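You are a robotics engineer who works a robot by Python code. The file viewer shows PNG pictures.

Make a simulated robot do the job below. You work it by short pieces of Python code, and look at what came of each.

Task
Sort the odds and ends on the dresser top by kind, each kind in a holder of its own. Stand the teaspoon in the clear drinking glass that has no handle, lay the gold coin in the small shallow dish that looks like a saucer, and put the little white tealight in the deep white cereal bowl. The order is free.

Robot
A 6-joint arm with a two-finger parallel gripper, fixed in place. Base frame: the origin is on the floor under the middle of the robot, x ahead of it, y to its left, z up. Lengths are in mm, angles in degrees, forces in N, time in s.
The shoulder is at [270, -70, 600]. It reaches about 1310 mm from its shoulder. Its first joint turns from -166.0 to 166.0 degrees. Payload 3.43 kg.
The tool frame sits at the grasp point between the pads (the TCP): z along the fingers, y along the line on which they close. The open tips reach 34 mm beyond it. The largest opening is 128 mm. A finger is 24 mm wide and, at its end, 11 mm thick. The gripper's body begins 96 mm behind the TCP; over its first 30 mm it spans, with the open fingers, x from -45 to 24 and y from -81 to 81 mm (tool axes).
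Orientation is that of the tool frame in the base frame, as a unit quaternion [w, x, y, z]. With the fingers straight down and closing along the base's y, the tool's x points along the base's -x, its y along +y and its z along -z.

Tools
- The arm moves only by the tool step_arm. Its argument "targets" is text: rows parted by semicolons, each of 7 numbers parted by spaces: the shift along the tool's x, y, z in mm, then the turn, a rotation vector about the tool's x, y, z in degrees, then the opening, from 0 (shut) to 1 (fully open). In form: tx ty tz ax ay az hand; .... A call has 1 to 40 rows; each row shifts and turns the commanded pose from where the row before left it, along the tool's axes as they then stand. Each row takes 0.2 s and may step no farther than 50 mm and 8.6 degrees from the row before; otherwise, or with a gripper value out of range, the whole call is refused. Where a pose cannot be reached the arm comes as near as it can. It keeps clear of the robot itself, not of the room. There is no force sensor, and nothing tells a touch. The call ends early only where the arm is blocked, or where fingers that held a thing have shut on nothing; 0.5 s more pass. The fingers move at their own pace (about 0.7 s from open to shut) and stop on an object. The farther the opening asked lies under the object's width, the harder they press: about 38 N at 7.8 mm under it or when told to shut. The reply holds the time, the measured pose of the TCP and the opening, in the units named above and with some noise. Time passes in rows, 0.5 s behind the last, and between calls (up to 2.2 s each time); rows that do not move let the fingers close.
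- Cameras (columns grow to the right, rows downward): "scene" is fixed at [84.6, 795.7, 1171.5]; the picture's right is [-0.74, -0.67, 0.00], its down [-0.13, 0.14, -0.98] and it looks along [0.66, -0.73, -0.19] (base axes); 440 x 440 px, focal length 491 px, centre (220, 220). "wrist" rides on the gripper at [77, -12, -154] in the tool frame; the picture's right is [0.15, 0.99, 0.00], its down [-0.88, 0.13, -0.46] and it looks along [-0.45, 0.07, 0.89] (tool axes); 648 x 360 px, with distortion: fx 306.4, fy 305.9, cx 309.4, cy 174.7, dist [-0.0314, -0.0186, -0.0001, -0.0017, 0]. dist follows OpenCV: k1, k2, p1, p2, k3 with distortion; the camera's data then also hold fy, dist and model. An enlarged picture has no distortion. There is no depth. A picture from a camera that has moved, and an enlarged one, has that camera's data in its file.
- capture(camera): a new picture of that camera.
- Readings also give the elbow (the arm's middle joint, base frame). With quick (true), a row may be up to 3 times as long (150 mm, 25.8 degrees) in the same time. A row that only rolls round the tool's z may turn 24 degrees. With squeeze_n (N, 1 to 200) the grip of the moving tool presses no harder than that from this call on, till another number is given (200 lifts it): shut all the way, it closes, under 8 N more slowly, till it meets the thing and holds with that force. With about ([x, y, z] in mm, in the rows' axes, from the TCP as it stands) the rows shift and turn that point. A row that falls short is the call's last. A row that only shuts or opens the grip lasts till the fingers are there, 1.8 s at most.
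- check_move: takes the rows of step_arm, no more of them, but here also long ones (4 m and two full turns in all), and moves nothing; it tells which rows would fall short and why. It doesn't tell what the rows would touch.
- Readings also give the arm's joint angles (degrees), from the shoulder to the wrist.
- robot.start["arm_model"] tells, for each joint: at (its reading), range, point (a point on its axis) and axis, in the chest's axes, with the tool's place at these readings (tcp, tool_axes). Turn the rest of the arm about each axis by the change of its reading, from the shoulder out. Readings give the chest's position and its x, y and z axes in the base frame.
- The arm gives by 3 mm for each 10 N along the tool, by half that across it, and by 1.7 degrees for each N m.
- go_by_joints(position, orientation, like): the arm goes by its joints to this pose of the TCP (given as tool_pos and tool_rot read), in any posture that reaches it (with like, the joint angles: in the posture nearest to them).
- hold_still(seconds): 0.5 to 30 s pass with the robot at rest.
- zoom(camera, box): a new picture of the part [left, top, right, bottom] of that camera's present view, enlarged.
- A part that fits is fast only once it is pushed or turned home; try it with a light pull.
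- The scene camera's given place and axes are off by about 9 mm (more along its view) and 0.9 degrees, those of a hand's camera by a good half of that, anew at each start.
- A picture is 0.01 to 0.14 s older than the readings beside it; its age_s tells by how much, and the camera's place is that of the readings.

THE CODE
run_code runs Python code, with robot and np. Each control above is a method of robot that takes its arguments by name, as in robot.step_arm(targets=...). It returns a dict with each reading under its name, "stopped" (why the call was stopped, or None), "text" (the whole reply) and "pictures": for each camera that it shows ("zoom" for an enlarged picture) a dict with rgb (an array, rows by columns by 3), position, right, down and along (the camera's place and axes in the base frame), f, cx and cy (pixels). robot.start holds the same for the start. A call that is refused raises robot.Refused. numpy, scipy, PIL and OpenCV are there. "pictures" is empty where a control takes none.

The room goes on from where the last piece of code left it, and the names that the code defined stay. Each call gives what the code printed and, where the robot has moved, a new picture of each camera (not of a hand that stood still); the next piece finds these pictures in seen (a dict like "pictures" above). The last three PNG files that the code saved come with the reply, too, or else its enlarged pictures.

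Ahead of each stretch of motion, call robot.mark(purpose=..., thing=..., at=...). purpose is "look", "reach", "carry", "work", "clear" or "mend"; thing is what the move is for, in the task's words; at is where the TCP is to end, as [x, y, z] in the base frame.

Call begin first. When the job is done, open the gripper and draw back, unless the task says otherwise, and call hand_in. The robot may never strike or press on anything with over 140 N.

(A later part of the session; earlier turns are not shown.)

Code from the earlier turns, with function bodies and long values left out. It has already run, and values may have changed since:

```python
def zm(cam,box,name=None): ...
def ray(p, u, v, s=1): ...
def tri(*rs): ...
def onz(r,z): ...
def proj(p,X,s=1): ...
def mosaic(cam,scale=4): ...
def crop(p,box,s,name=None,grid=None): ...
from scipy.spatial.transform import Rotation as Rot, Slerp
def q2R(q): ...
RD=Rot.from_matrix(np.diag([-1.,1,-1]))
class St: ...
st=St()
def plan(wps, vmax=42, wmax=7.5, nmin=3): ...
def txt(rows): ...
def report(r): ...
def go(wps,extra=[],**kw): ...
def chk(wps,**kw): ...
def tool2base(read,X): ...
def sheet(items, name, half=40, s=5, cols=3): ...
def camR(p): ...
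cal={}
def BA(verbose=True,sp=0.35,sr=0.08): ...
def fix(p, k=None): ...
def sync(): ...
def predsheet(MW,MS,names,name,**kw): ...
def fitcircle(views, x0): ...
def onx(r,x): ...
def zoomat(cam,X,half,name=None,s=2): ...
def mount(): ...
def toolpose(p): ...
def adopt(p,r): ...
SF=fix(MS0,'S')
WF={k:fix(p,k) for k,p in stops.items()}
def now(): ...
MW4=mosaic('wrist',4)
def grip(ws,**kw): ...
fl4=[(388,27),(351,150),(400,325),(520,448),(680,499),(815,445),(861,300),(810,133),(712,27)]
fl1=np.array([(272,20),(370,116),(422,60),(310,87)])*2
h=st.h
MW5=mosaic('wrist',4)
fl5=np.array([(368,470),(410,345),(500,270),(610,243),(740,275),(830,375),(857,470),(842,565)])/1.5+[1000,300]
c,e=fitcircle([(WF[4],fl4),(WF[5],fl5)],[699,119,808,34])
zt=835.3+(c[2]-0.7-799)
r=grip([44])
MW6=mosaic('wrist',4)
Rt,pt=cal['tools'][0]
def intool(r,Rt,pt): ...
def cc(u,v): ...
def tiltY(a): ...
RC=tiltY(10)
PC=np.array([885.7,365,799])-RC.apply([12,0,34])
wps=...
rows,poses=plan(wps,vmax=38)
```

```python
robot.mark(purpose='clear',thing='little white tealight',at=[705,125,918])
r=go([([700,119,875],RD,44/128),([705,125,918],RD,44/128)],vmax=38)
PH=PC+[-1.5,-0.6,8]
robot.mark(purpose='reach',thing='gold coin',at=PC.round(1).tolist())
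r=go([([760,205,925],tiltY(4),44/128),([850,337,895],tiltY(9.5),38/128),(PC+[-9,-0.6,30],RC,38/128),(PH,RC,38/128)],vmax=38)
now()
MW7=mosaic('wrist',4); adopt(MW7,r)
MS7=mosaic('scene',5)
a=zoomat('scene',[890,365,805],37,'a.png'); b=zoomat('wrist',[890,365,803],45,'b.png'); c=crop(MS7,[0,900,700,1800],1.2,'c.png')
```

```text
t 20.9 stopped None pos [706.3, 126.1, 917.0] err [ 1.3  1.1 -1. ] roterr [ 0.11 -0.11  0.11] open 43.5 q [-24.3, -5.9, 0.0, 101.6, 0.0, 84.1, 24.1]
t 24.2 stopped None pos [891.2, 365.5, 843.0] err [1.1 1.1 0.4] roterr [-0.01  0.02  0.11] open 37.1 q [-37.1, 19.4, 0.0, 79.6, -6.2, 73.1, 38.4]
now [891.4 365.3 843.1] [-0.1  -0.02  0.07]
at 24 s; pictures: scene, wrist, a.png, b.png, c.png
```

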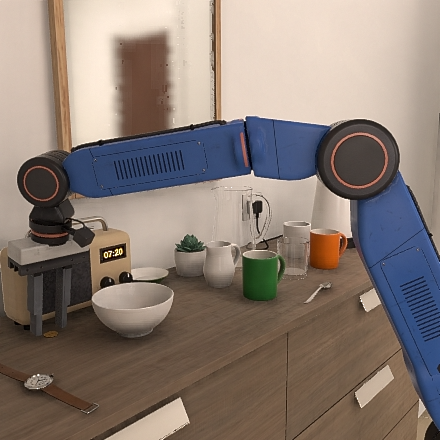

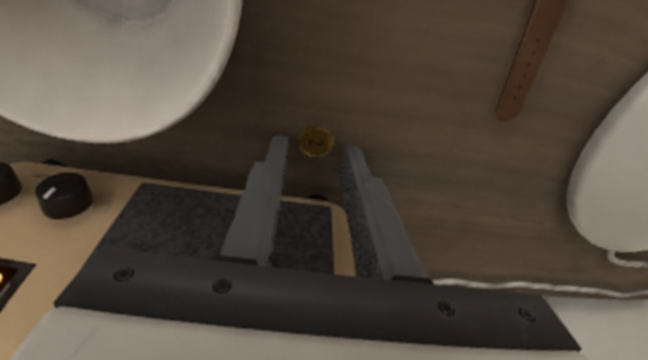

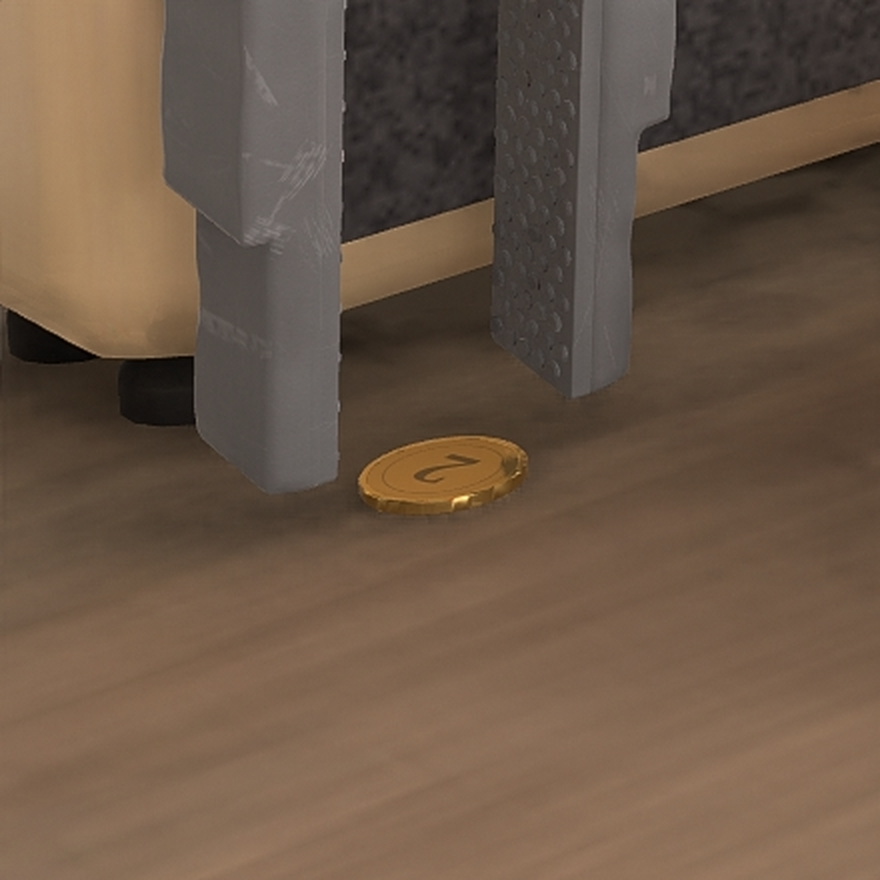

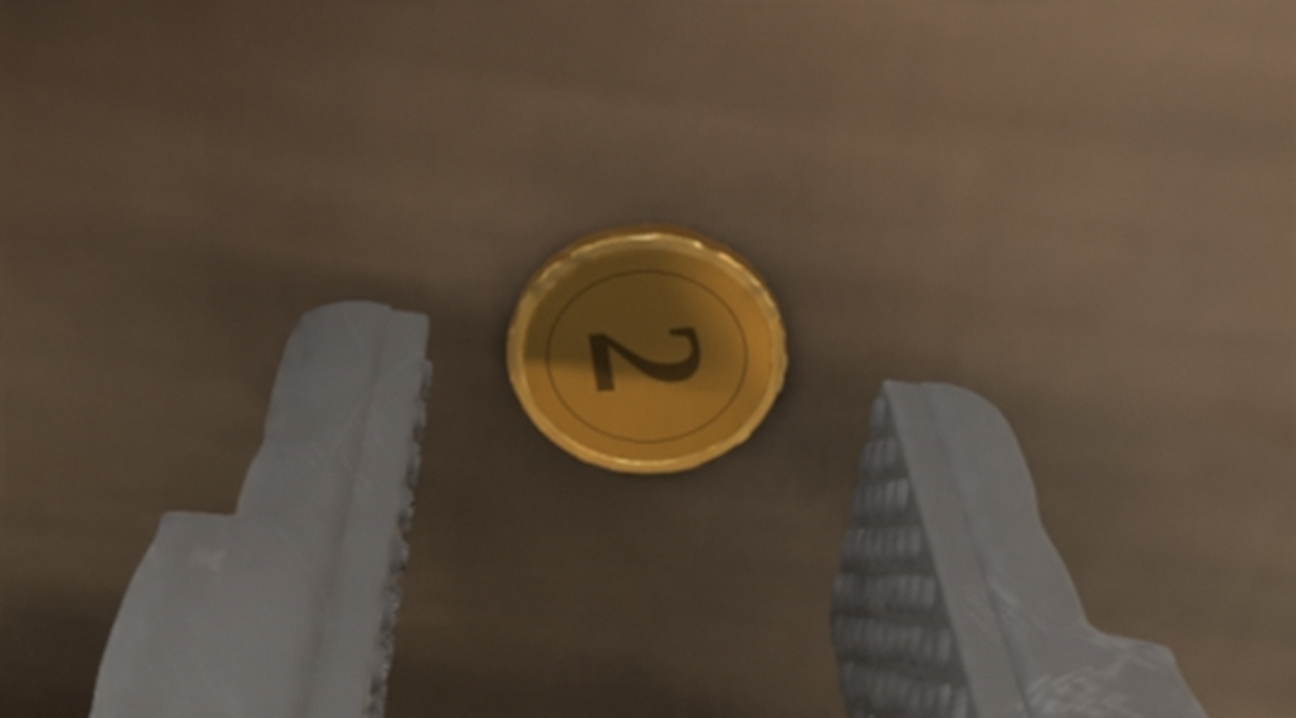

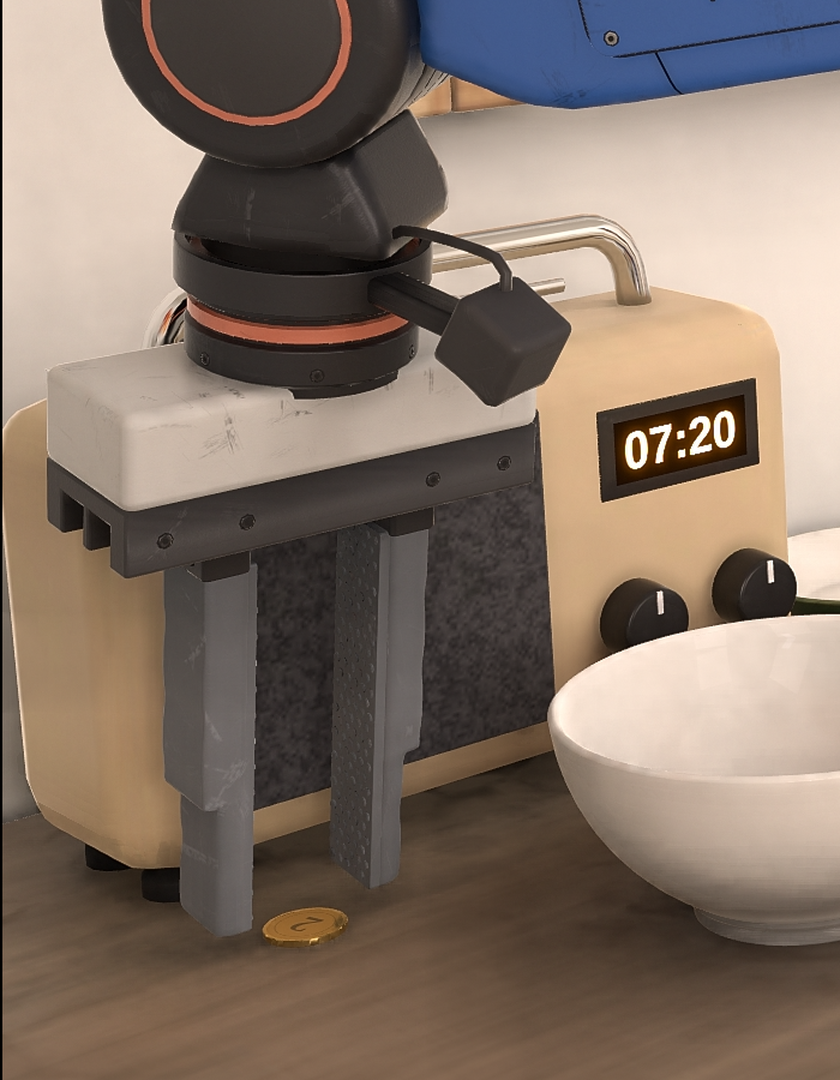

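```python
z=robot.zoom(camera='wrist',box=[20,0,280,20])['pictures']['zoom']; zb=crop(fix(z),[0,0,648,359],2,'a.png')
crop(MS7,[0,0,2200,2200],0.6,'b.png')
crop(MW7,[0,0,2912,1640],0.5,'c.png')
a7,b7=a,b
```

```text
at 24 s; pictures: a.png, b.png, c.png
```

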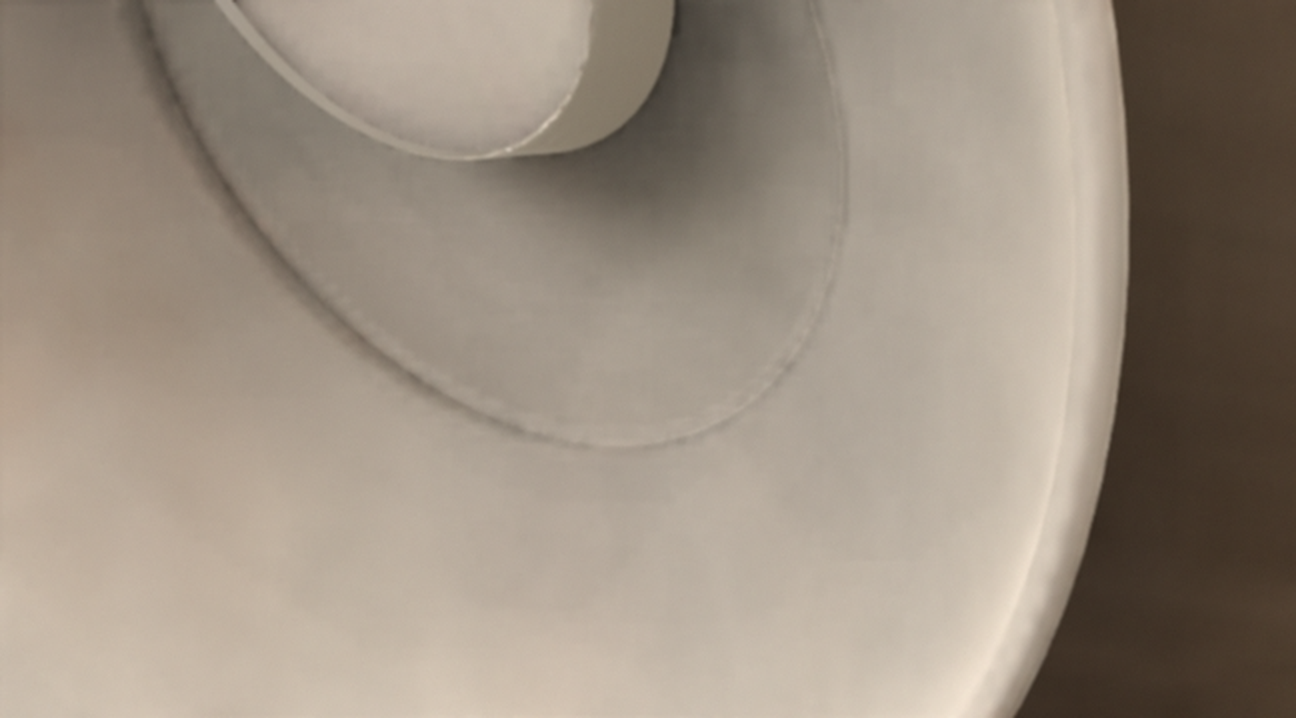

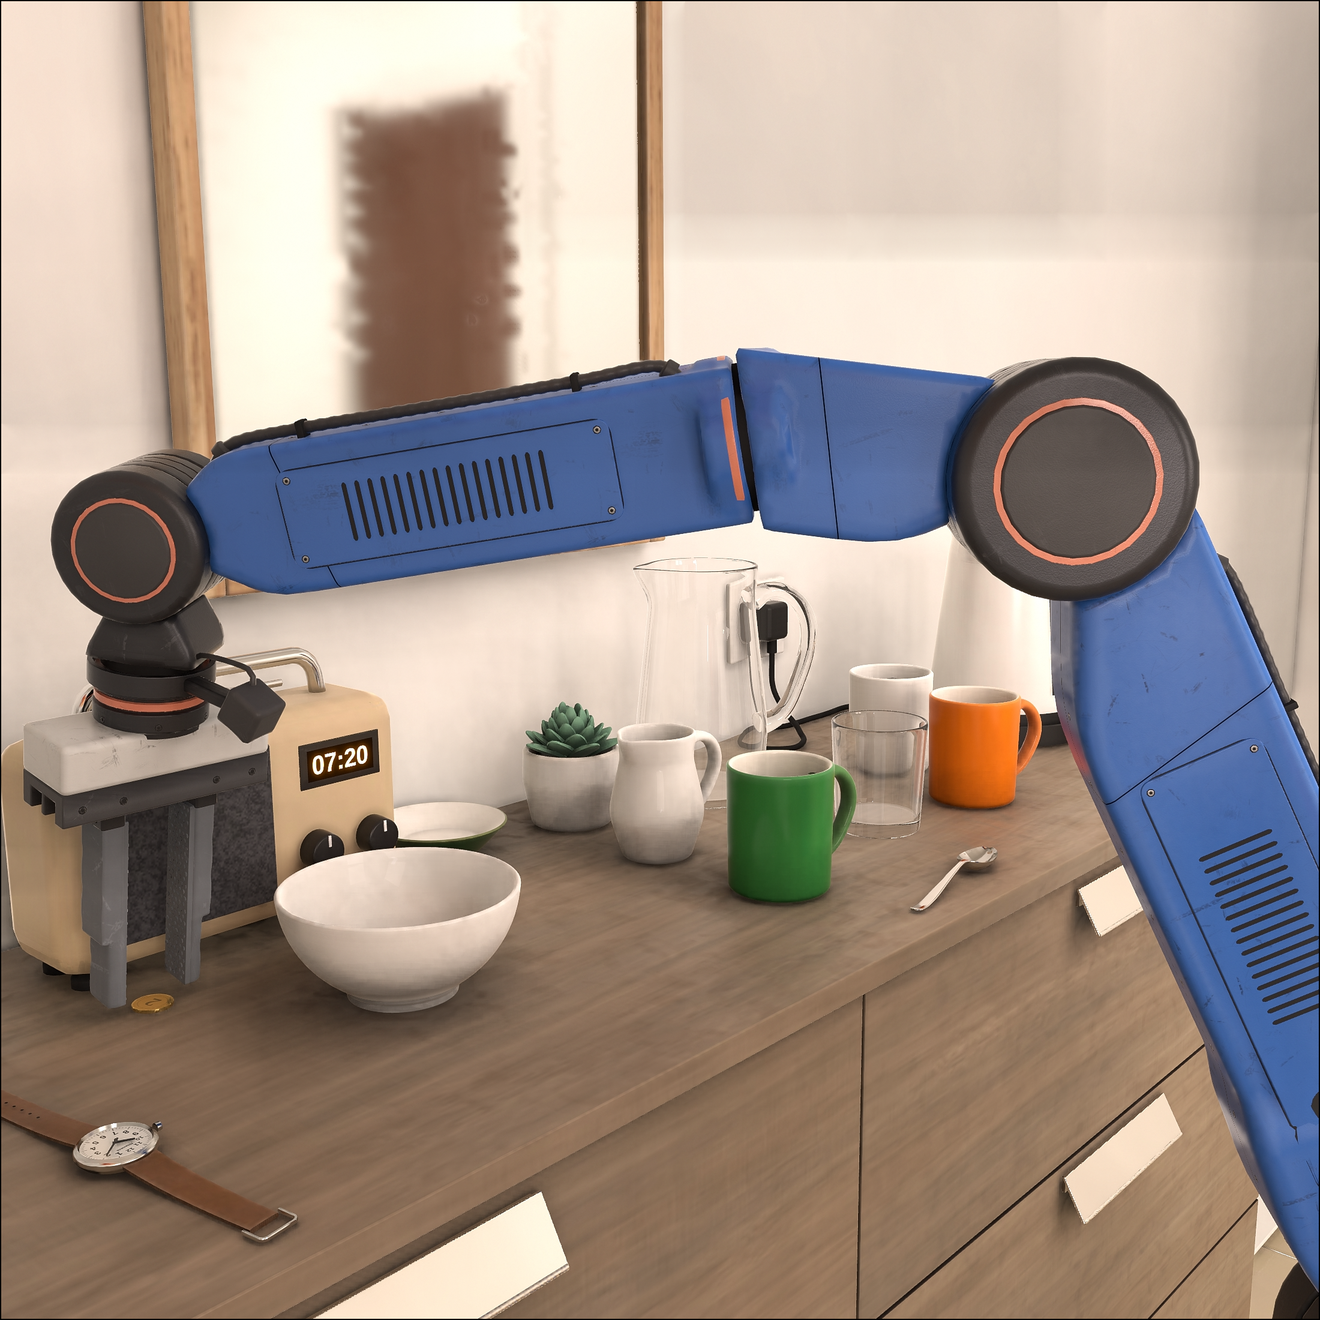

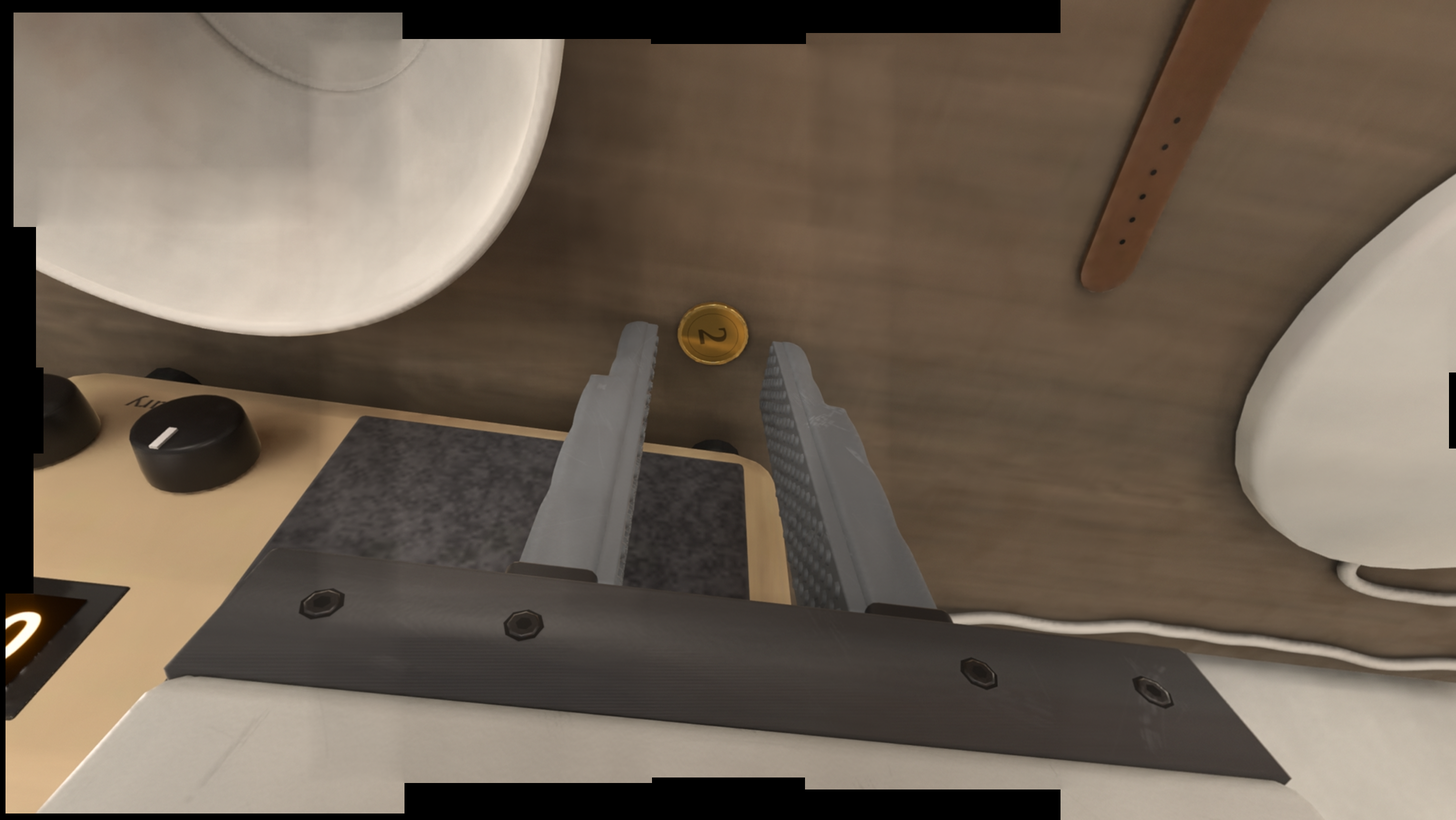

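```python
WF[7]=fix(MW7)
print('bowl now',fitcircle([(SF,np.array([(275,900),(521,880),(400,847)])/0.6),(WF[7],np.array([(40,272),(150,315),(280,336),(400,311)])*2)],[795,250,868,74.5]))
def tri2(*rs):
    M=np.zeros((3,3));b=np.zeros(3)
    for o,d in rs:
        P=np.eye(3)-np.outer(d,d); M+=P; b+=P@o
    X=np.linalg.solve(M,b); return X.round(2),[round(float(np.linalg.norm(np.cross(X-o,d))),2) for o,d in rs]
print('coin',tri2(ray(a7,443.5,469),ray(b7,647.5,355)))
print('corner -y',tri2(ray(a7,572,398),ray(b7,429,315)))
print('corner +y',tri2(ray(a7,337,483),ray(b7,884,380)))
print('grB',tri2(ray(SF,157.5,1591.5),ray(WF[7],743*2,464*2)),'grA',tri2(ray(SF,463.7,1499),ray(WF[7],360*2,416*2)))
print('hole1',tri2(ray(SF,63.7,1862),ray(WF[7],1177*2,120*2)))
t,R=toolpose(MW7); print('nominal corners',t+R.apply([12,-19.3,34]),t+R.apply([12,19.3,34]))
crop(a7,[250,330,650,560],3,'a.png')
```

```text
bowl now (array([794.3, 248.5, 866.6,  74.9]), array([-1.8,  0.6,  0.7, -0.8, -0.6,  1.2,  0.3]))
coin (array([890.75, 364.87, 800.15]), [0.51, 0.51])
corner -y (array([885.97, 345.37, 806.81]), [0.55, 0.55])
corner +y (array([886.14, 384.65, 805.99]), [0.71, 0.71])
grB (array([925.68, 381.78, 826.36]), [0.16, 0.16]) grA (array([928.05, 249.08, 824.91]), [0.39, 0.39])
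hole1 (array([801.5 , 478.61, 801.38]), [0.42, 0.42])
nominal corners [885.47709931 345.92228754 807.59811991] [885.43251441 384.52220822 807.53381469]
at 24 s; pictures: a.png
```

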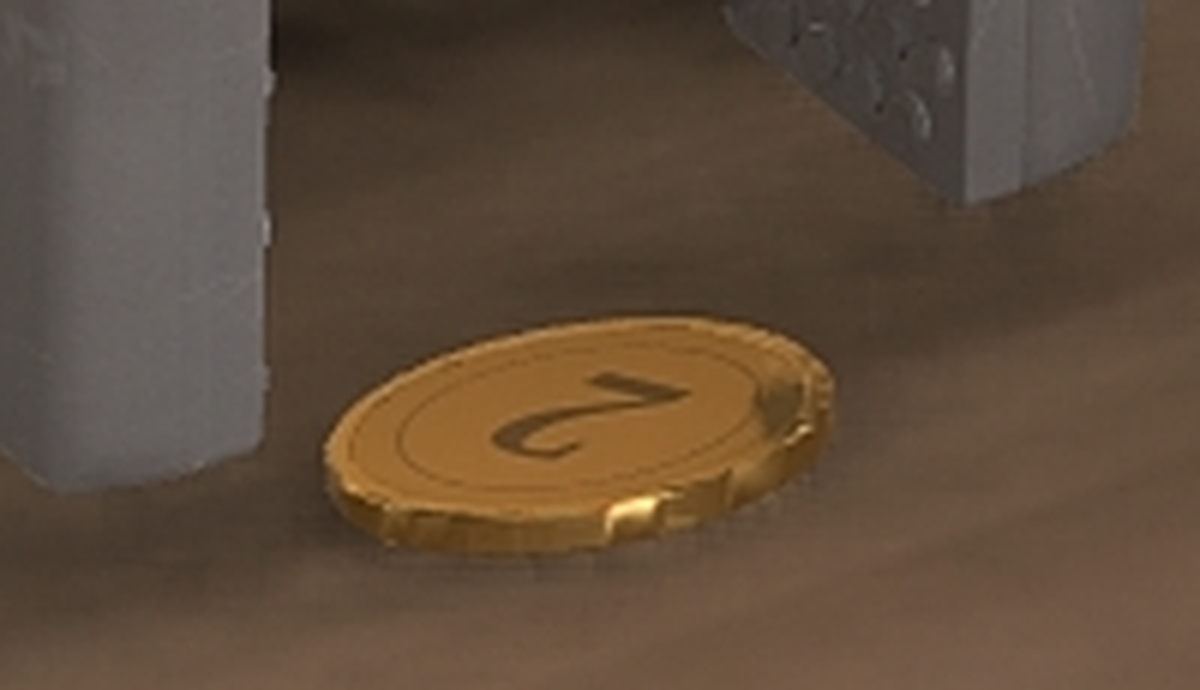

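```python
corner=st.p+st.R.apply([12,0,34])+[0.7,-0.1,-8.5]
RC=tiltY(9.3); PG=corner-RC.apply([12,0,34]); print(PG)
robot.mark(purpose='reach',thing='gold coin',at=PG.round(1).tolist())
st.h=30/128
r=go([(PG,RC,30/128)],vmax=6,squeeze_n=5)
now()
a=zoomat('scene',[890,365,805],37); b=zoomat('wrist',[890,365,803],45,'b.png'); a8=crop(a,[200,330,650,600],3,'a.png'); b8=b
```

```text
[891.24773868 364.3        833.99234021]
t 25.1 stopped None pos [892.2, 364.0, 835.3] err [ 1.  -0.3  1.3] roterr [ 0.33 -0.22  0.14] open 31.3 q [-36.8, 19.6, 0.0, 80.2, -5.7, 72.4, 38.1]
now [889.6 364.7 834.8] [ 0.22 -0.21 -0.01]
at 25 s; pictures: scene, wrist, b.png, a.png
```

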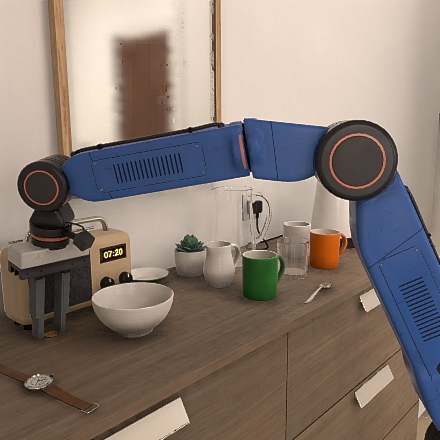

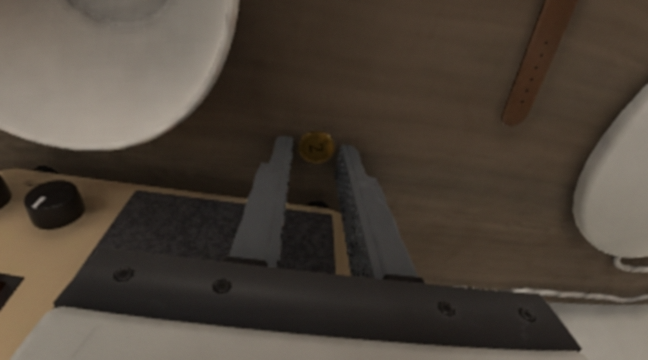

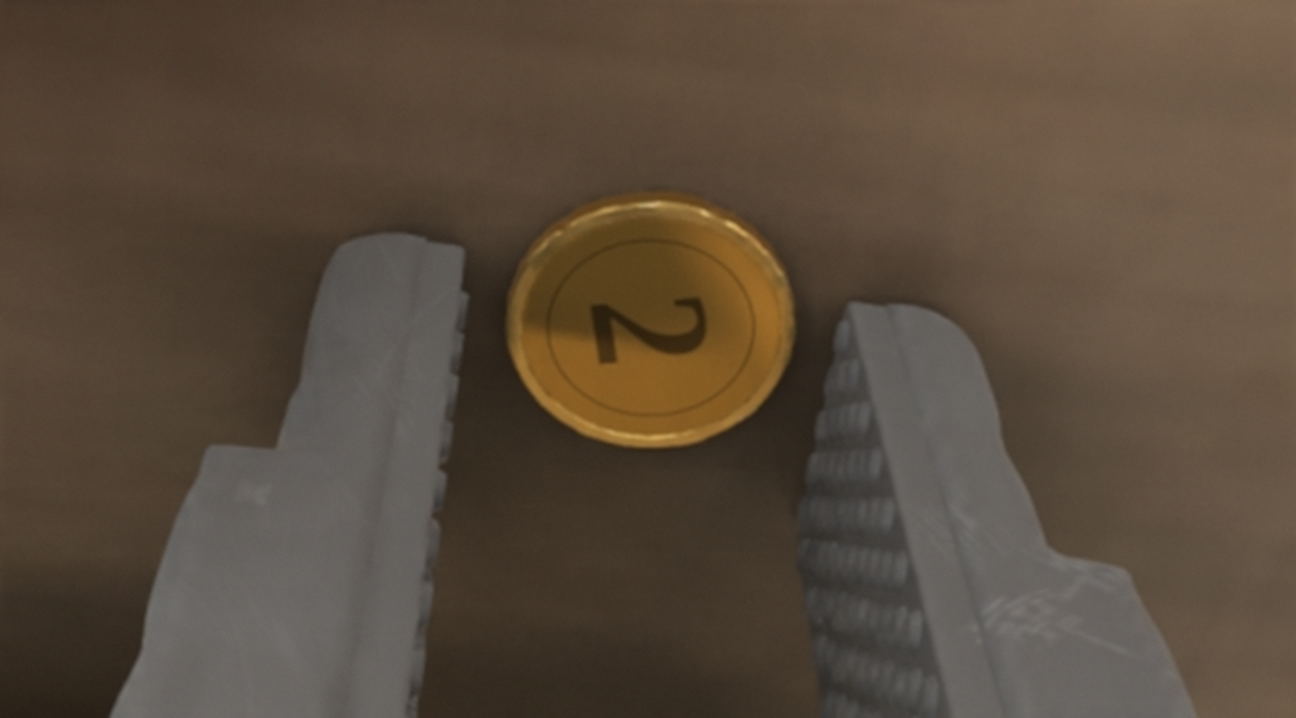

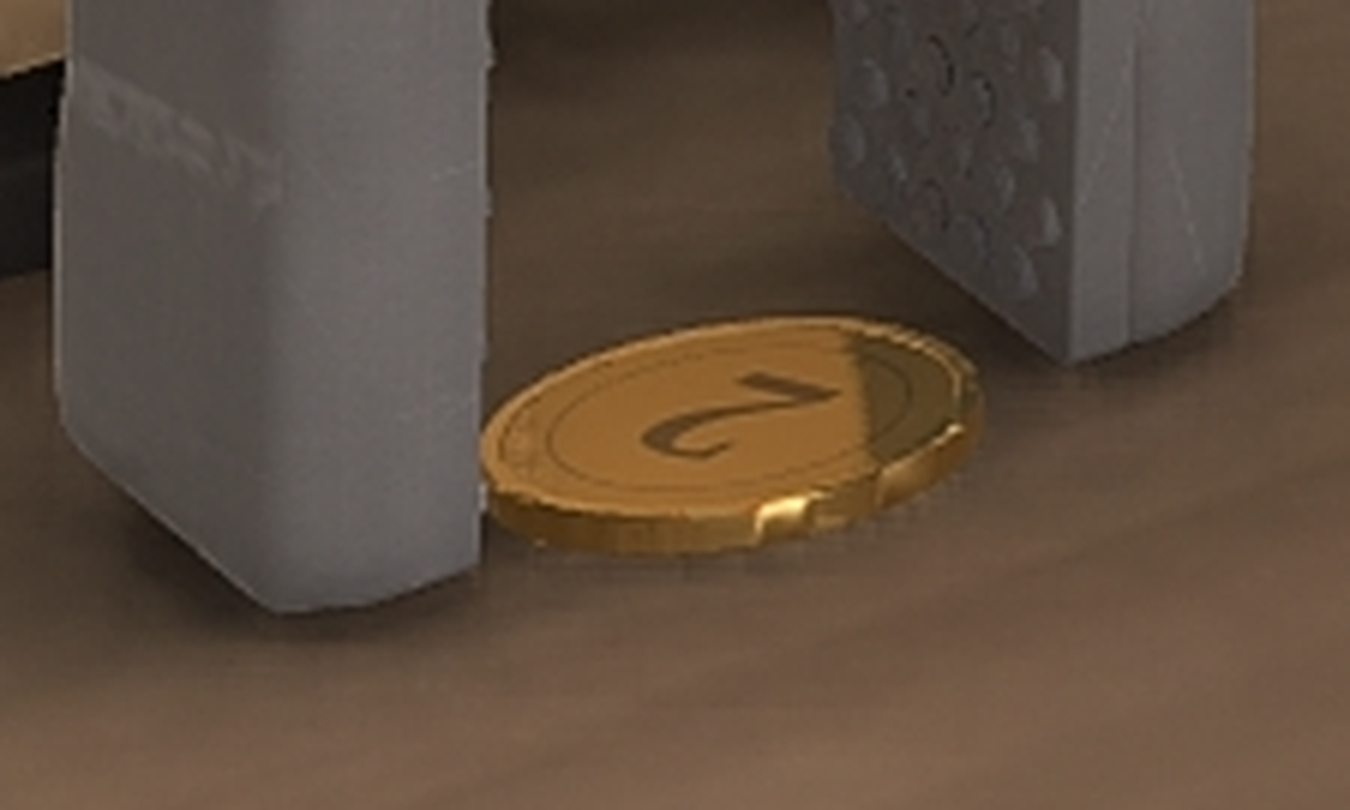

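```python
print('coin',tri2(ray(a8,730,418),ray(b8,651.5,326)))
print('corner -y',tri2(ray(a8,1068,366),ray(b8,465,247)))
print('corner +y',tri2(ray(a8,479,566),ray(b8,848,302)))
print('far corner -y',onx(ray(a8,830,185),908.5))
```

```text
coin (array([888.23, 365.37, 800.72]), [0.33, 0.33])
corner -y (array([883.95, 348.82, 799.35]), [0.36, 0.36])
corner +y (array([883.99, 381.58, 799.41]), [0.34, 0.34])
far corner -y [908.5 348.5 802.3]
at 25 s; pictures: none, as the robot has not moved
```

```python
PG=PG+[0.2,0,-0.8]
robot.mark(purpose='reach',thing='gold coin',at=PG.round(1).tolist())
d=st.R.inv().apply(PG-st.p)
rows=[list(d)+[0,0,0,30/128]]+[[0]*6+[w/128] for w in (26.5,23,19.5)]
r=robot.step_arm(targets=txt(rows),squeeze_n=5); st.p=PG; st.h=19.5/128; st.last=r; report(r)
now()
a=zoomat('scene',[890,365,805],37); b=zoomat('wrist',[890,365,803],45,'b.png'); a9=crop(a,[200,330,650,600],3,'a.png'); b9=b
```

```text
t 27.1 stopped None pos [892.3, 364.3, 835.2] err [0.9 0.  2. ] roterr [-0.01  0.12  0.11] open 23.5 q [-36.8, 19.8, 0.0, 79.9, -5.8, 72.9, 38.0]
now [891.9 365.  835.8] [-0.11  0.09  0.15]
at 27 s; pictures: scene, wrist, b.png, a.png
```

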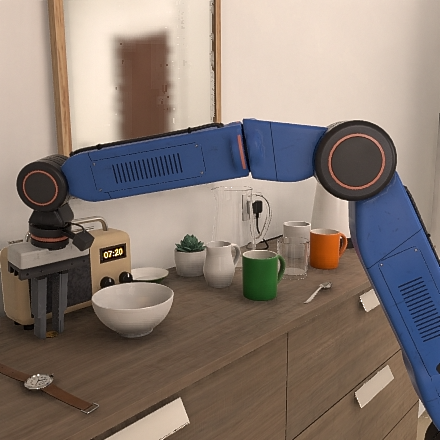

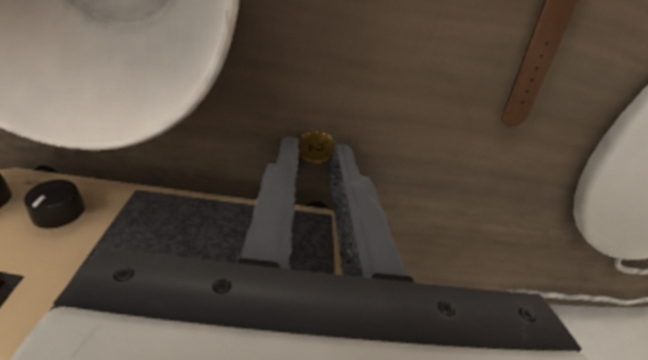

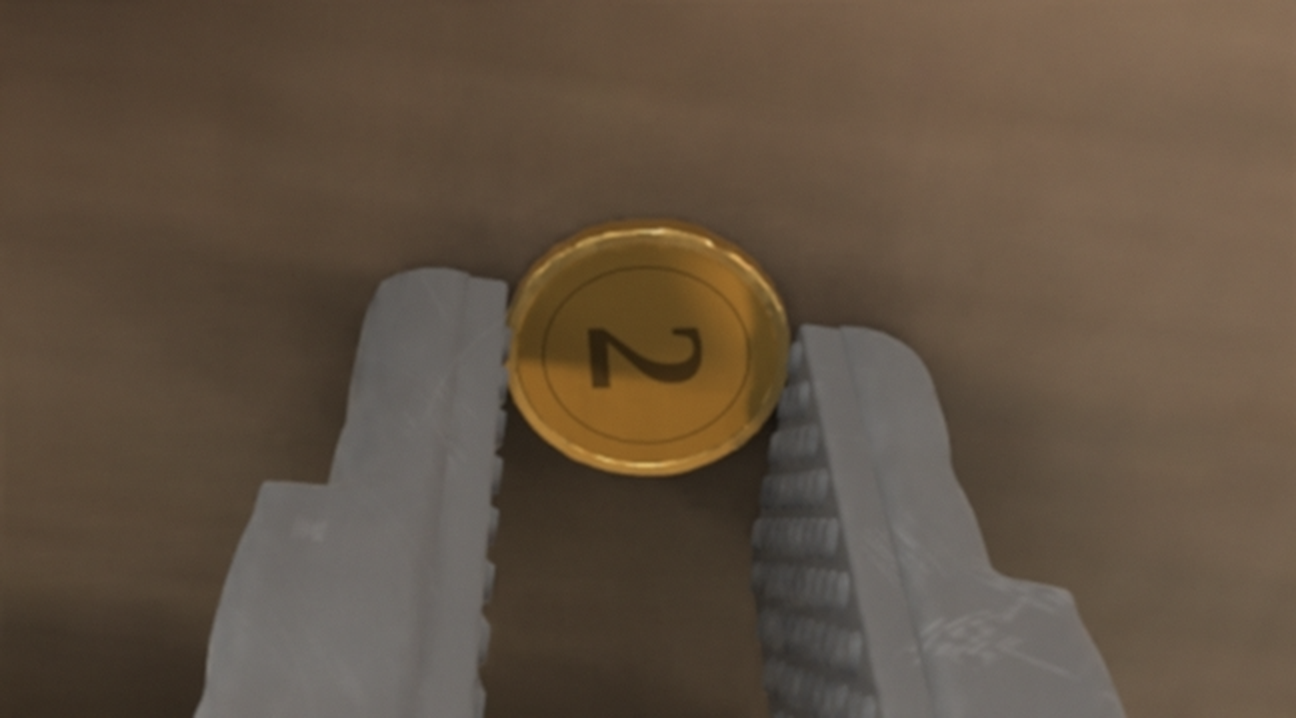

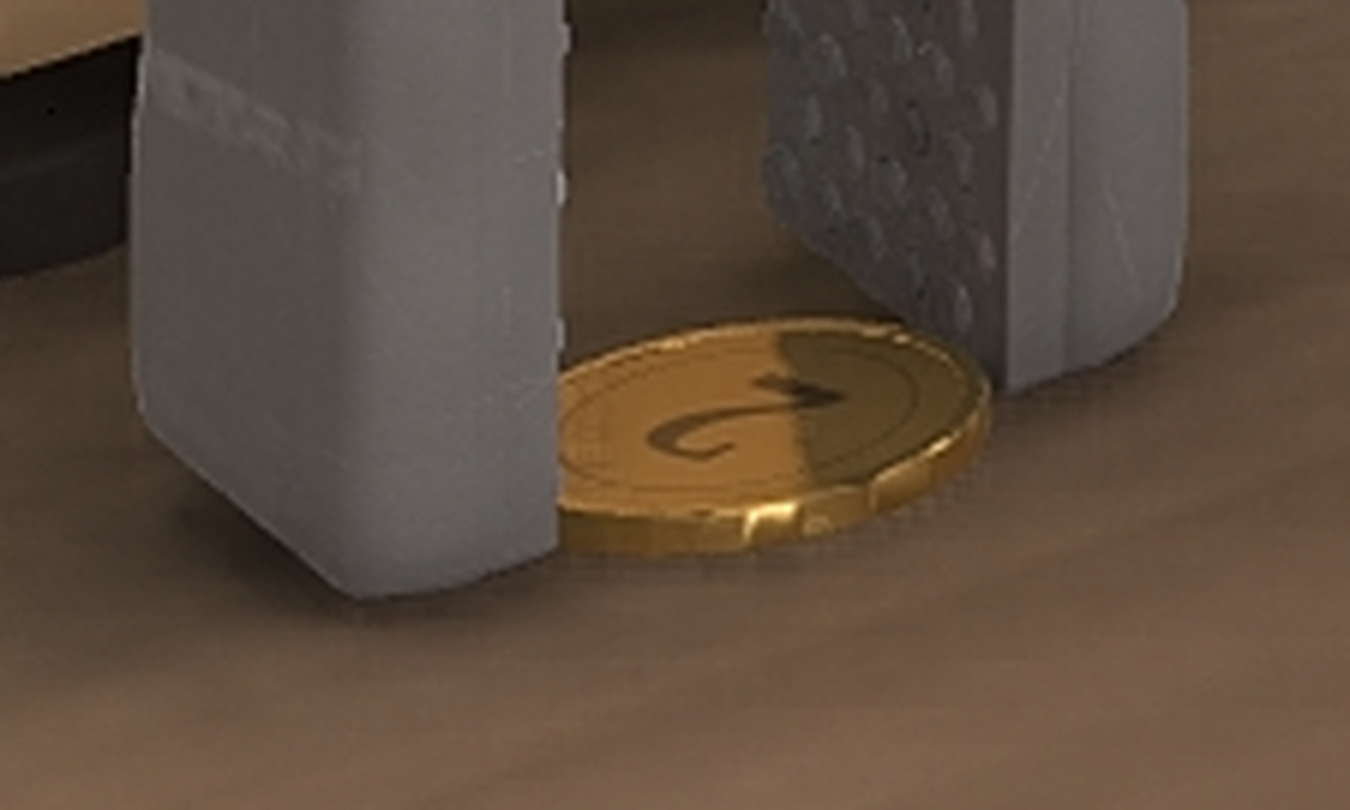

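```python
robot.mark(purpose='carry',thing='gold coin',at=[989,54,842])
h=st.h
r=go([(PG+[-0.5,0,5],RC,h),(PG+[-4,0,20],RC,h)],vmax=8)
t,R=now()
a=zoomat('scene',[886,365,815],37,'a.png'); b=zoomat('wrist',t+R.apply([8,0,34]),45,'b.png')
```

```text
t 28.6 stopped None pos [888.2, 363.9, 854.9] err [ 0.8 -0.4  1.7] roterr [-0.01  0.12  0.11] open 23.6 q [-37.0, 19.3, 0.0, 78.3, -5.8, 75.0, 38.0]
now [888.1 363.5 853.2] [-0.13  0.09  0.14]
at 29 s; pictures: scene, wrist, a.png, b.png
```

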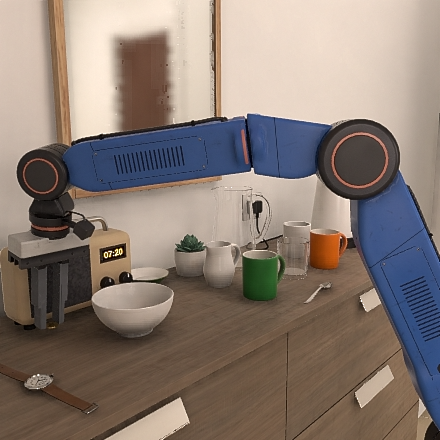

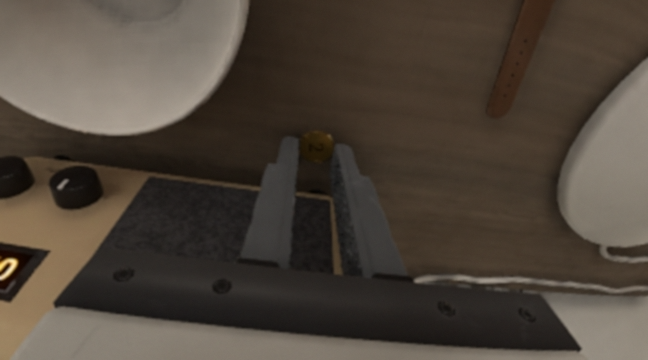

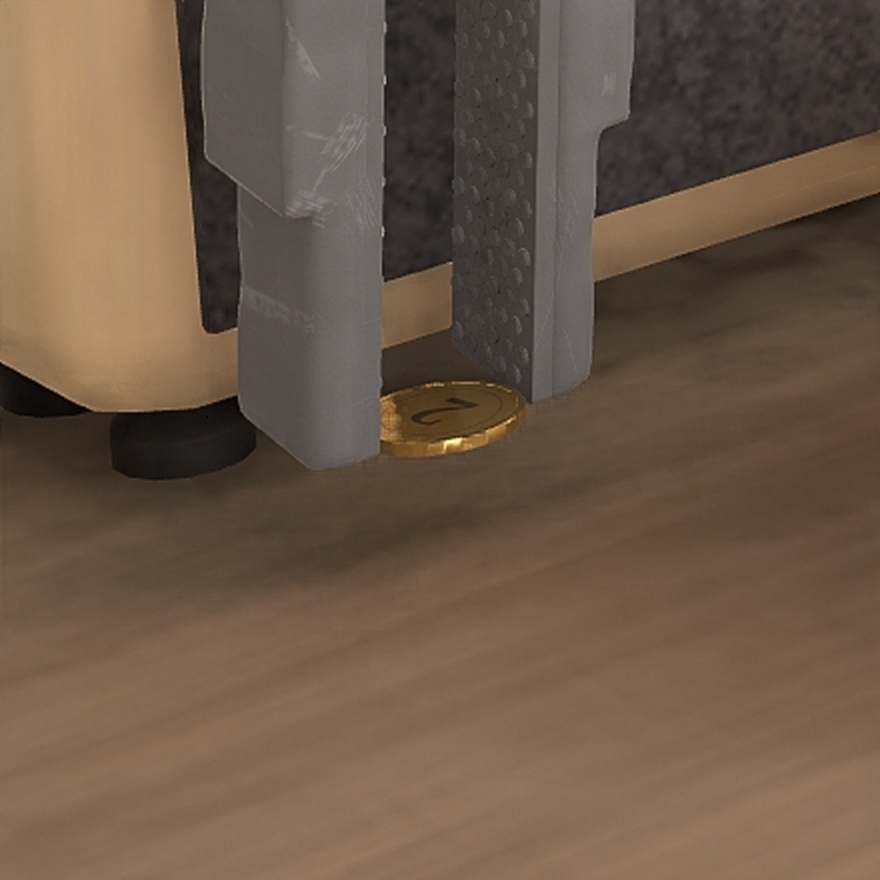

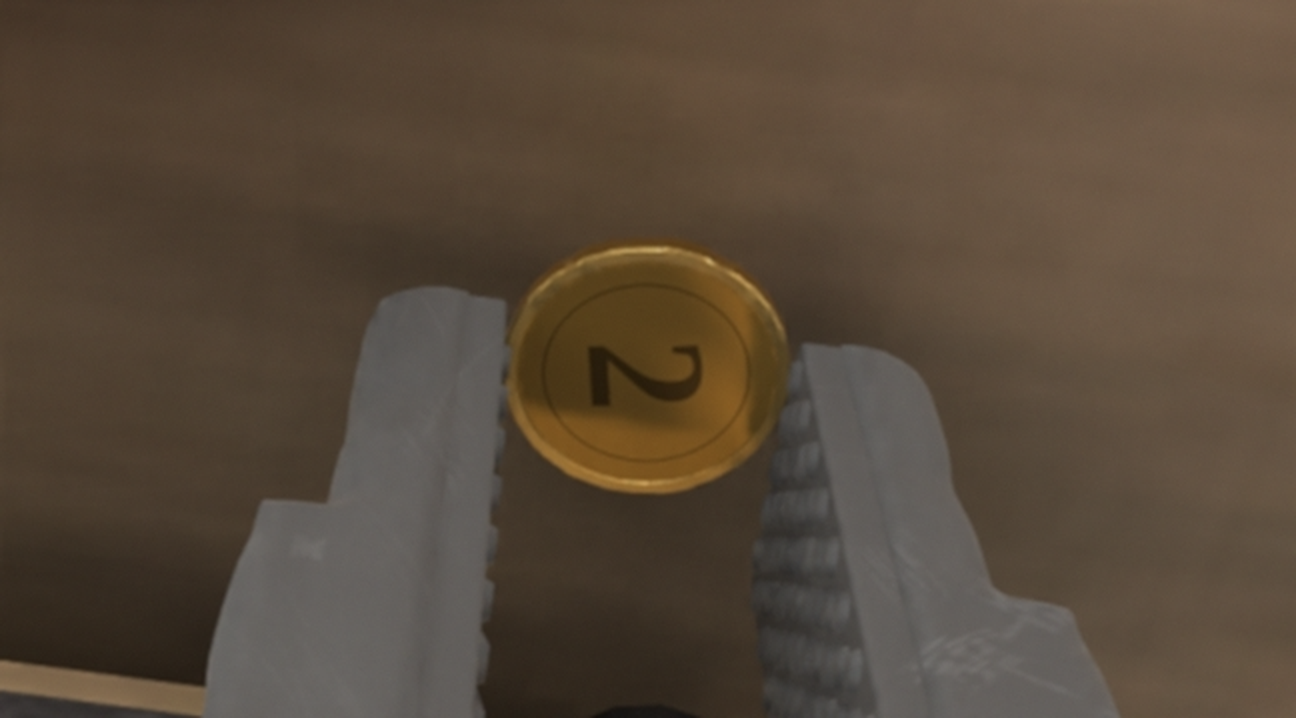

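```python
RS=tiltY(10)
wps=[([876,345,905],RC,h),([868,280,932],RC,h),([872,140,928],RS,h),([925,66,900],RS,h),([986,53,876],RS,h)]
rows,poses=plan(wps,vmax=32)
for p,R,hh in poses: print(p.round(0),'tip',(p+R.apply([-12,23,34])).round(0),'body',(p+R.apply([-24,73,-96])).round(0))
chk(wps)
robot.mark(purpose='carry',thing='gold coin',at=[989,54,842])
r=go(wps,vmax=32)
t,R=now()
MW10=mosaic('wrist',4); adopt(MW10,r)
MS10=mosaic('scene',5)
crop(MW10,[0,0,2912,1640],0.5,'a.png'); w10=crop(fix(MW10),[1000,350,1900,1100],1.5,'b.png'); crop(MS10,[300,700,1200,1600],1.3,'c.png')
```

```text
[885. 363. 865.] tip [902. 386. 833.] body [893. 436. 963.]
[880. 356. 887.] tip [898. 379. 856.] body [888. 429. 986.]
[875. 341. 909.] tip [892. 364. 877.] body [ 883.  414. 1008.]
[870. 313. 925.] tip [888. 336. 893.] body [ 878.  386. 1023.]
[868. 281. 932.] tip [885. 304. 900.] body [ 876.  354. 1031.]
[868. 250. 932.] tip [886. 273. 900.] body [ 876.  323. 1030.]
[869. 218. 931.] tip [886. 241. 900.] body [ 876.  291. 1030.]
[870. 185. 930.] tip [887. 208. 899.] body [ 877.  258. 1029.]
[871. 155. 929.] tip [889. 178. 897.] body [ 878.  228. 1028.]
[875. 127. 926.] tip [892. 150. 895.] body [ 882.  200. 1025.]
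[890.  98. 918.] tip [908. 121. 886.] body [ 897.  171. 1016.]
[912.  74. 906.] tip [930.  97. 875.] body [ 919.  147. 1005.]
[935.  62. 896.] tip [953.  85. 864.] body [942. 135. 994.]
[961.  55. 885.] tip [979.  78. 854.] body [968. 128. 984.]
[979.  53. 879.] tip [997.  76. 847.] body [986. 126. 977.]
[986.  53. 876.] tip [1004.   76.  845.] body [993. 126. 975.]
13 every row is in reach
t 32.9 stopped None pos [986.8, 54.7, 876.6] err [0.8 1.7 0.6] roterr [0.21 0.13 0.25] open 23.6 q [-10.3, 15.2, 0.0, 81.7, -1.6, 73.2, 10.4]
now [986.2  52.3 874.6] [0.13 0.12 0.15]
at 33 s; pictures: scene, wrist, a.png, b.png, c.png
```

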